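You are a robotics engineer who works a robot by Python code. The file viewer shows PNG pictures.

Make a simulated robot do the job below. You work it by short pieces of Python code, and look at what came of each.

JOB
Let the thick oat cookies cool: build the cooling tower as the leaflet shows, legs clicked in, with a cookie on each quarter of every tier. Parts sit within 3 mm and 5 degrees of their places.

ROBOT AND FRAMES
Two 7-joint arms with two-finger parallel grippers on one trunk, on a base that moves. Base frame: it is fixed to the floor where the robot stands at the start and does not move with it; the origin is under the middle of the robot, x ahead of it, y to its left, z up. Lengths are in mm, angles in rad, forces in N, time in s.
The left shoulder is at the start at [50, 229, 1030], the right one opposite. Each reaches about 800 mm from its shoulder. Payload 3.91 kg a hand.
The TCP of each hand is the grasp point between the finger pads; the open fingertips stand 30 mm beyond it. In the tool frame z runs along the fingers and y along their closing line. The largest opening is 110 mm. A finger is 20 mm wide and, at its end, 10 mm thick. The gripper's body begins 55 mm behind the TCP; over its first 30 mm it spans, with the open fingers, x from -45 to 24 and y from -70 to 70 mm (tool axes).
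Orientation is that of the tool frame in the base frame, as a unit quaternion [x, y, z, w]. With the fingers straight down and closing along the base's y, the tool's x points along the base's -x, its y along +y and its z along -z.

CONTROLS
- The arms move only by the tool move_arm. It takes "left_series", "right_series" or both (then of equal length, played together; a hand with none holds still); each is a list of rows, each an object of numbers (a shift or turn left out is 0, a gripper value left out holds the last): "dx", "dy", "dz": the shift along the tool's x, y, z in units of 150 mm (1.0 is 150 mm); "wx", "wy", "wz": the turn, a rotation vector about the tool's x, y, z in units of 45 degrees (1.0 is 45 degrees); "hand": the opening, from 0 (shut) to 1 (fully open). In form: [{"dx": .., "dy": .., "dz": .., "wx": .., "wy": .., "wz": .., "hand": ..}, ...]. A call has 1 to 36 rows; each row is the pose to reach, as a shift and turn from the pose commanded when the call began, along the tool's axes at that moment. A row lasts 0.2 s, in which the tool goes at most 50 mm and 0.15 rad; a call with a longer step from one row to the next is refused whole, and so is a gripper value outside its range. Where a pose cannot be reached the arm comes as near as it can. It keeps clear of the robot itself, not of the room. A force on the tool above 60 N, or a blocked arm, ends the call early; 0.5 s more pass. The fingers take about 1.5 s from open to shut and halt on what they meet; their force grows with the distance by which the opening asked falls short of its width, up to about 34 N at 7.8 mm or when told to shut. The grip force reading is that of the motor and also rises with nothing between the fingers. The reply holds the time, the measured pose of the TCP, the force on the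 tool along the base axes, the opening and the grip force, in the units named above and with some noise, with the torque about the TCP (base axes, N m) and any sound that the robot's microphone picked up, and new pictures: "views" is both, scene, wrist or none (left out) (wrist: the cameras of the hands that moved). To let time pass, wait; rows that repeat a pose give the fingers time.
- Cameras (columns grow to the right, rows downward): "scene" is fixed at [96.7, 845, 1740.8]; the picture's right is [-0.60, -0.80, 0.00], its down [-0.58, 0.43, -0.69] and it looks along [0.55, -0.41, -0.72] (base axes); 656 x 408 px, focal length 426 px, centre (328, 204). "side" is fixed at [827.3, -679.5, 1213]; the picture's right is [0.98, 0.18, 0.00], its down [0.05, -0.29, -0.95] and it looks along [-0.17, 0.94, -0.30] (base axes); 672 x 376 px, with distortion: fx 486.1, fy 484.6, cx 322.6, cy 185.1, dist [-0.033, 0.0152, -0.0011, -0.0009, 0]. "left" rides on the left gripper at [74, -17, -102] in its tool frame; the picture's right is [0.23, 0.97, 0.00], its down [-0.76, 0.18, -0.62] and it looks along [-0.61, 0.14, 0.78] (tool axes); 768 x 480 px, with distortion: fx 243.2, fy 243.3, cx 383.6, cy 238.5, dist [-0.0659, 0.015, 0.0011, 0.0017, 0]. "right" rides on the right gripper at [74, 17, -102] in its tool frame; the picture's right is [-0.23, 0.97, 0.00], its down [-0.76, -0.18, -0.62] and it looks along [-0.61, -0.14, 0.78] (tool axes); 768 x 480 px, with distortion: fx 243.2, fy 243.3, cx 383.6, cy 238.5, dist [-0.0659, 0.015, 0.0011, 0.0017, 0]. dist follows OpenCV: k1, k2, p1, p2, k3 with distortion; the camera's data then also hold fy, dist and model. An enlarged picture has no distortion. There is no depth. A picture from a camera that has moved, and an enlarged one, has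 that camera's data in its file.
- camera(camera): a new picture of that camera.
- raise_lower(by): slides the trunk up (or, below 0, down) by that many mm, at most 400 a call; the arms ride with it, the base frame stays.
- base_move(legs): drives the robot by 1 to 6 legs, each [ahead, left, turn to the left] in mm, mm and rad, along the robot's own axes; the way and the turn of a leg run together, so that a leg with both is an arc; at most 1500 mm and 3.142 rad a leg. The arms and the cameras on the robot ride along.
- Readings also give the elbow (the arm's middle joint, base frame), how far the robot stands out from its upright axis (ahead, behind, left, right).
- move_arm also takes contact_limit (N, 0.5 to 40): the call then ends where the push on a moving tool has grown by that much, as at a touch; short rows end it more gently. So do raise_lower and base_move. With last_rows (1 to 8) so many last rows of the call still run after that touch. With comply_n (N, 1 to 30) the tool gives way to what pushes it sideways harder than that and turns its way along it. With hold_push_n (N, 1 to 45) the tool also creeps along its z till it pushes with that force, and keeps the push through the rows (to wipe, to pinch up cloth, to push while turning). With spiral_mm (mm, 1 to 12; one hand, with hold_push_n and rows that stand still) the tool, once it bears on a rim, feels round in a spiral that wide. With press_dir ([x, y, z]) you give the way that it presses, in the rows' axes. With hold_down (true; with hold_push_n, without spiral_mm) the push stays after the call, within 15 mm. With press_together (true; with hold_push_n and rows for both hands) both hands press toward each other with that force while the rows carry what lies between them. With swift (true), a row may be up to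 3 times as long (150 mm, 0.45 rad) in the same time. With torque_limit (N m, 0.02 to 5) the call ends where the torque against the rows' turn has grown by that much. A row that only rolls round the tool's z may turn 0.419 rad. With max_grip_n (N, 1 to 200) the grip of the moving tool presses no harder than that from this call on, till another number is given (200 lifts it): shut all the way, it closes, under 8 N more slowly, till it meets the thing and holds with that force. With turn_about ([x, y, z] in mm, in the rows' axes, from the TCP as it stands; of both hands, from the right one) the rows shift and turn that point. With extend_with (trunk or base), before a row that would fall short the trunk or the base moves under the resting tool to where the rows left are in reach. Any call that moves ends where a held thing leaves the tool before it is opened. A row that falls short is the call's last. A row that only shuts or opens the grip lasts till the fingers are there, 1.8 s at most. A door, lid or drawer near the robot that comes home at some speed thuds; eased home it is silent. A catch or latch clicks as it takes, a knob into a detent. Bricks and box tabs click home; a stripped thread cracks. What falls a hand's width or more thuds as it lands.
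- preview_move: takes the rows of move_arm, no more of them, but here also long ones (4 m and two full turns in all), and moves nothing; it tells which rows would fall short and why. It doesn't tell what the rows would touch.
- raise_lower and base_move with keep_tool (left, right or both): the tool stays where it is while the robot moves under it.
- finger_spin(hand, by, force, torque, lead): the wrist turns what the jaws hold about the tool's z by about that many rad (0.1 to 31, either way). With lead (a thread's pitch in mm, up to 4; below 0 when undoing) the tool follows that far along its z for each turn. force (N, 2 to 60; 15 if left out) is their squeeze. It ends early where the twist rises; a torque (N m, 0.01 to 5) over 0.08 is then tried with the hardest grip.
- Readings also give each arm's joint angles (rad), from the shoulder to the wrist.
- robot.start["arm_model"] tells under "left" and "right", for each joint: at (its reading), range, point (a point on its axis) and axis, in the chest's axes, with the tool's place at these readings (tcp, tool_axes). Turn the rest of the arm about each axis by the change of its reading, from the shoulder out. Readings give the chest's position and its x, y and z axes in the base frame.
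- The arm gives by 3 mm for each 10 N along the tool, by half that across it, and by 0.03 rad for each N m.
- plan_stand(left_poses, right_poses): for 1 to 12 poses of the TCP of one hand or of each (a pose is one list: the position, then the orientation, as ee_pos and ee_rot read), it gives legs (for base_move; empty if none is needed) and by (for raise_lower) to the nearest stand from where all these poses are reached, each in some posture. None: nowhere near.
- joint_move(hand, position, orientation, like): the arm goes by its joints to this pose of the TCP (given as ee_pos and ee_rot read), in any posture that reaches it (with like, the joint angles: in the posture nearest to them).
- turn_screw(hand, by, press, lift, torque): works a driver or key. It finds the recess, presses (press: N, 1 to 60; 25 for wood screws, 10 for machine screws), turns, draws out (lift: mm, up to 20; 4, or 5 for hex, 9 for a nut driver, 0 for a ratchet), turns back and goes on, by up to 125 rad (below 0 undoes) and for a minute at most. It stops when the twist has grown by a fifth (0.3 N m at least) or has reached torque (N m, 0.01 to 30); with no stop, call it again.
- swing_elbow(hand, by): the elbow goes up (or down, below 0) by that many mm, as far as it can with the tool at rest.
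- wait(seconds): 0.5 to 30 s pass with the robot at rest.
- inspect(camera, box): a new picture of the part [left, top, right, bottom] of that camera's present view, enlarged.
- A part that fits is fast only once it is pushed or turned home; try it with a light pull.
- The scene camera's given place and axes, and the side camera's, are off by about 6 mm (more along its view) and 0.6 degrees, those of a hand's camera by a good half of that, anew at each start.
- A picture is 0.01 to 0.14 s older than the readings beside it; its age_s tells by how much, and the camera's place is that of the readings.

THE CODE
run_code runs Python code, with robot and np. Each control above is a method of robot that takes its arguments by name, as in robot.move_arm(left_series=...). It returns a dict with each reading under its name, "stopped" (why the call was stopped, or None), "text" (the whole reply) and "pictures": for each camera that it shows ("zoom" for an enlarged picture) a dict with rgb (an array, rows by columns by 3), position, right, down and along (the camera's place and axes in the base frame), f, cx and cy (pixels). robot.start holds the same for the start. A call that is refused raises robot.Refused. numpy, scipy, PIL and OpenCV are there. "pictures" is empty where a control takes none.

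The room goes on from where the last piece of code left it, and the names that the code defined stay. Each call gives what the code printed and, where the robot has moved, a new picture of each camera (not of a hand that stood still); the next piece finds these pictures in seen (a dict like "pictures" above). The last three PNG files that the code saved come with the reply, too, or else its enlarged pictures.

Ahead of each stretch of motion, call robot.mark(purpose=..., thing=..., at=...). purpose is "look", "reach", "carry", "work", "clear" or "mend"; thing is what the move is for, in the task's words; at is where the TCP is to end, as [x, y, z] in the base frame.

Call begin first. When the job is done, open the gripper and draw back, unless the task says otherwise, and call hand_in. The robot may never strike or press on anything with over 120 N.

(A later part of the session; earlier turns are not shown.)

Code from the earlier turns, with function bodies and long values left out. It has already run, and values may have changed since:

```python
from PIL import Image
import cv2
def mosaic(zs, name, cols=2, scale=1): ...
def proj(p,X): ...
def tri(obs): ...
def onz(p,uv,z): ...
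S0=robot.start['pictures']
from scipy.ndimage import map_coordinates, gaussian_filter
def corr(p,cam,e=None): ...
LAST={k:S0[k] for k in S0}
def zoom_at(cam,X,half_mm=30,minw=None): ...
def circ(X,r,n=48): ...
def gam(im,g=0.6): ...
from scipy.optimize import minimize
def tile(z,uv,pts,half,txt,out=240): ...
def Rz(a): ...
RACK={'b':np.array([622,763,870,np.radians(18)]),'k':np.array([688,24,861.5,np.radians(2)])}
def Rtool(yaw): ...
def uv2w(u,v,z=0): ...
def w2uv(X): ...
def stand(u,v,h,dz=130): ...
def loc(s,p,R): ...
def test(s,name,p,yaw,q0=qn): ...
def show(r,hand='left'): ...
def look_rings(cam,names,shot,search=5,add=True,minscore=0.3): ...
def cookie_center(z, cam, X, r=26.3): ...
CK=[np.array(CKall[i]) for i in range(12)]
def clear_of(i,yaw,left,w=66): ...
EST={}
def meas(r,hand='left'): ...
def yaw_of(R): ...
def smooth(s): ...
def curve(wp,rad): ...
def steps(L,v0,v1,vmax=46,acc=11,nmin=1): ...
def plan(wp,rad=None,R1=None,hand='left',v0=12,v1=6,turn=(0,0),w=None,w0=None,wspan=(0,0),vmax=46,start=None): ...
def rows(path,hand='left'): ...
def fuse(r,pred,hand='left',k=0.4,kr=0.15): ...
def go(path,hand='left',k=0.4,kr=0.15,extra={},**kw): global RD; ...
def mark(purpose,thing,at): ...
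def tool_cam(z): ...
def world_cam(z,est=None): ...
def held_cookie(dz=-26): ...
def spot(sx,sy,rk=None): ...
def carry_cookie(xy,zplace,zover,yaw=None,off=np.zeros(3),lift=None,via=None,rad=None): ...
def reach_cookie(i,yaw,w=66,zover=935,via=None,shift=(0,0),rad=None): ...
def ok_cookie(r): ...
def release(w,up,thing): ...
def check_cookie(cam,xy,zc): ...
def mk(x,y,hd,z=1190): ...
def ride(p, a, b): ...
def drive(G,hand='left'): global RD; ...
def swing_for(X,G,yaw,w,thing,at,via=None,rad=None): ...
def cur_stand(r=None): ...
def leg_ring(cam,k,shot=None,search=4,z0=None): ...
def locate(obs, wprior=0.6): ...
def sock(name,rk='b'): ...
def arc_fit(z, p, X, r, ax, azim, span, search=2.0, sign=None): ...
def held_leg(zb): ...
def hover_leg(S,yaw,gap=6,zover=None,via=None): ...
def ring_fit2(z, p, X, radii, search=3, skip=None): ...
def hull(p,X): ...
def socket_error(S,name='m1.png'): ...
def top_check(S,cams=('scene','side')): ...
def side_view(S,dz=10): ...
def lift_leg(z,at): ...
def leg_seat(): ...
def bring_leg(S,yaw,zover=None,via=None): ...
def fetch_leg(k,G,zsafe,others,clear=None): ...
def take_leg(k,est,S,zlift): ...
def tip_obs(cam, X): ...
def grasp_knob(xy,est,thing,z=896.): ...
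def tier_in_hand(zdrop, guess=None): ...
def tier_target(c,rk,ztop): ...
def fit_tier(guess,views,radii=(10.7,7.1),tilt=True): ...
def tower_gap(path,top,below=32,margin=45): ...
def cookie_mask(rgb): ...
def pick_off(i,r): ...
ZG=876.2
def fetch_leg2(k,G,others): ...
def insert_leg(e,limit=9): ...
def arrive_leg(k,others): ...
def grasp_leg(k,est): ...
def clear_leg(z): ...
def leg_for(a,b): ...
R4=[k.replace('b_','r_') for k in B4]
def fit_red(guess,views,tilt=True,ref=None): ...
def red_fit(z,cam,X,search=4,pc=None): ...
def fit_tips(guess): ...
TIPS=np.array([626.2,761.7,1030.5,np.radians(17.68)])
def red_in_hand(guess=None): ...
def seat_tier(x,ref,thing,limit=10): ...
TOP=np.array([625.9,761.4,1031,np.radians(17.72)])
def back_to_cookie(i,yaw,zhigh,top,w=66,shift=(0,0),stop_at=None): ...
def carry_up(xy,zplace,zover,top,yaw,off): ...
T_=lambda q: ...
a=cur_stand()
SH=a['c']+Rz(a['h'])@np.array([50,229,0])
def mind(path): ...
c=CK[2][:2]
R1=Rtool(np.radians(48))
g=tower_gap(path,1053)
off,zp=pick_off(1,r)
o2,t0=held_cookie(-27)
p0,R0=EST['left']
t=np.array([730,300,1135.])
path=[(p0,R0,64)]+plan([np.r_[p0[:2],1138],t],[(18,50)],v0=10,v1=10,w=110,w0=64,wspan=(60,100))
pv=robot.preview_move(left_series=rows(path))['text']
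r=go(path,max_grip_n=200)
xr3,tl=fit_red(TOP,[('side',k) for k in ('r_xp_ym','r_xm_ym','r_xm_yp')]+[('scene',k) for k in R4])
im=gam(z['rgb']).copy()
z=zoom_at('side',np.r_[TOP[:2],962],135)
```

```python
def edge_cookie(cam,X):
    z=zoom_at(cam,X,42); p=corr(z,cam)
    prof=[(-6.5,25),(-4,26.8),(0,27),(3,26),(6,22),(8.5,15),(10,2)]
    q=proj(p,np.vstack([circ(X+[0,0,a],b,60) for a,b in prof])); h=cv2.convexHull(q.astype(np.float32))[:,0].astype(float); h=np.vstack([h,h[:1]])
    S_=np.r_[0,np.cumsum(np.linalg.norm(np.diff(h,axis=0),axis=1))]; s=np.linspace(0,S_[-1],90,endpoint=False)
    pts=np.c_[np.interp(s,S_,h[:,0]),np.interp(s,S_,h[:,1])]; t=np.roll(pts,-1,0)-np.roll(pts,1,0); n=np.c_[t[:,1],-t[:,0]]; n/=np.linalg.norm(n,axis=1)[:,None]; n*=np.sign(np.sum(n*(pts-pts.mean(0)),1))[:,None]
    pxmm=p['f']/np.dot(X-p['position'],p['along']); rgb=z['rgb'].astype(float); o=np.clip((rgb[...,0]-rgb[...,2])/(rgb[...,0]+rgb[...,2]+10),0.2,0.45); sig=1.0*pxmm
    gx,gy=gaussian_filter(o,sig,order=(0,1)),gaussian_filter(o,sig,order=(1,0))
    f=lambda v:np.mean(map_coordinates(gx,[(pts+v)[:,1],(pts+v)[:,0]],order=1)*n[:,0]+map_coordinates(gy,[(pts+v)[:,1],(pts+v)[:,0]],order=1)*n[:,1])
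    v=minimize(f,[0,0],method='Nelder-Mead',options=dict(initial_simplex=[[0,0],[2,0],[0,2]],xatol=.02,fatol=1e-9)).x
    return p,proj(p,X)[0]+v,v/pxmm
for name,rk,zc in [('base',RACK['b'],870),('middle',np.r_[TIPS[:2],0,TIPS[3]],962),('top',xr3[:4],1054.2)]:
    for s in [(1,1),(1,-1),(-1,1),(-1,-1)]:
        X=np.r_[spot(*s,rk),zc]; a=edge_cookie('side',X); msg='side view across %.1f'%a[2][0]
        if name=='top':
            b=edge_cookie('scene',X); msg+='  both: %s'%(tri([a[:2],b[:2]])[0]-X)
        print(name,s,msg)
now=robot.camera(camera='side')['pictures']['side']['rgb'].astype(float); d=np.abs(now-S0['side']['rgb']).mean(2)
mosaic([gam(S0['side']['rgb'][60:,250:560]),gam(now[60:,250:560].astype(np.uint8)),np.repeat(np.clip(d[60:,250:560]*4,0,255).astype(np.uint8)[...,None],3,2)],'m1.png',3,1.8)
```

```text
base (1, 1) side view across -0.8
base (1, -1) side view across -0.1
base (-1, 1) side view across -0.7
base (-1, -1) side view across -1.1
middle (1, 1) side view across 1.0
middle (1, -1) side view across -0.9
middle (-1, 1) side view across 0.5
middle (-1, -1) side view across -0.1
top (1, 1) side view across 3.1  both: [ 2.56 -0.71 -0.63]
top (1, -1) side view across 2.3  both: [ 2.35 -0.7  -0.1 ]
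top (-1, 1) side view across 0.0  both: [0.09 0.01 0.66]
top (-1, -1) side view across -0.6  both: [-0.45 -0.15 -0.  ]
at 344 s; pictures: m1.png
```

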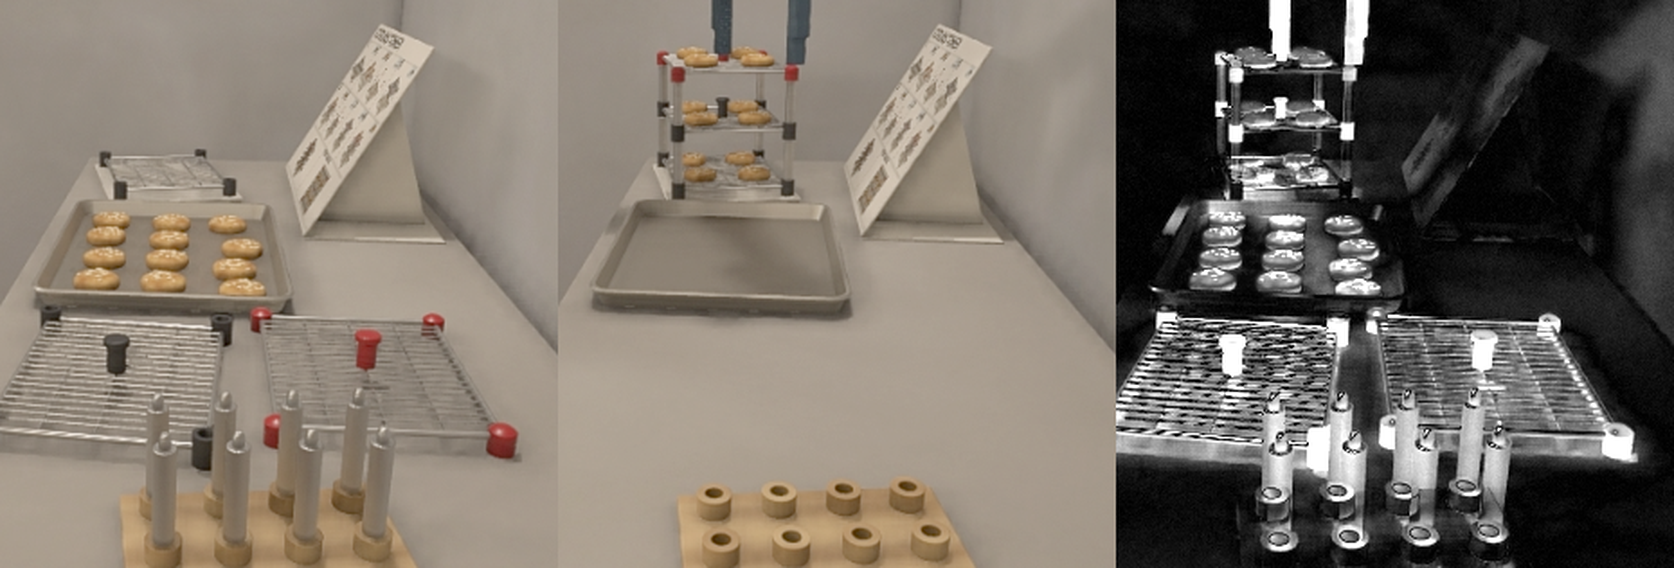

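```python
tl=[]
for s in [(1,1),(1,-1),(-1,1),(-1,-1)]:
    X=np.r_[spot(*s,xr3[:4]),1054.2]; b=edge_cookie('scene',X); print(s,'scene only',(onz(b[0],b[1],1054.2)-X)[:2],'in picture mm',b[2])
    z=zoom_at('scene',X,40); p=corr(z,'scene'); Xt=X+[0,0,9.5]; d=np.dot(Xt-p['position'],p['along']); uv=proj(p,Xt)[0]
    pts=np.vstack([proj(p,circ(Xt,3,40)),proj(p,circ(Xt,0.1,4))]); tl.append(tile(z,uv,pts,16*z['f']/d,str(s),420))
mosaic(tl,'m1.png',4)
```

```text
(1, 1) scene only [ 0.97 -0.8 ] in picture mm [ 0.4  -1.06]
(1, -1) scene only [ 2.24 -0.68] in picture mm [-0.36 -1.72]
(-1, 1) scene only [ 0.66 -0.02] in picture mm [-0.26 -0.48]
(-1, -1) scene only [-0.24 -0.16] in picture mm [0.26 0.08]
at 344 s; pictures: m1.png
```

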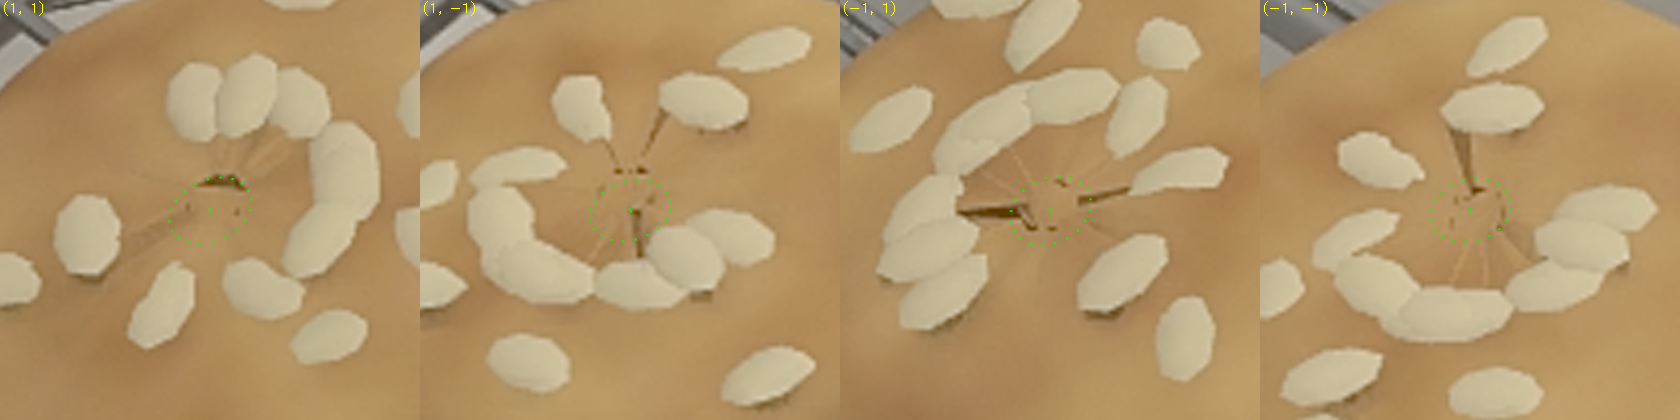

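Request:
hand_in()

```text
Handed in.
```

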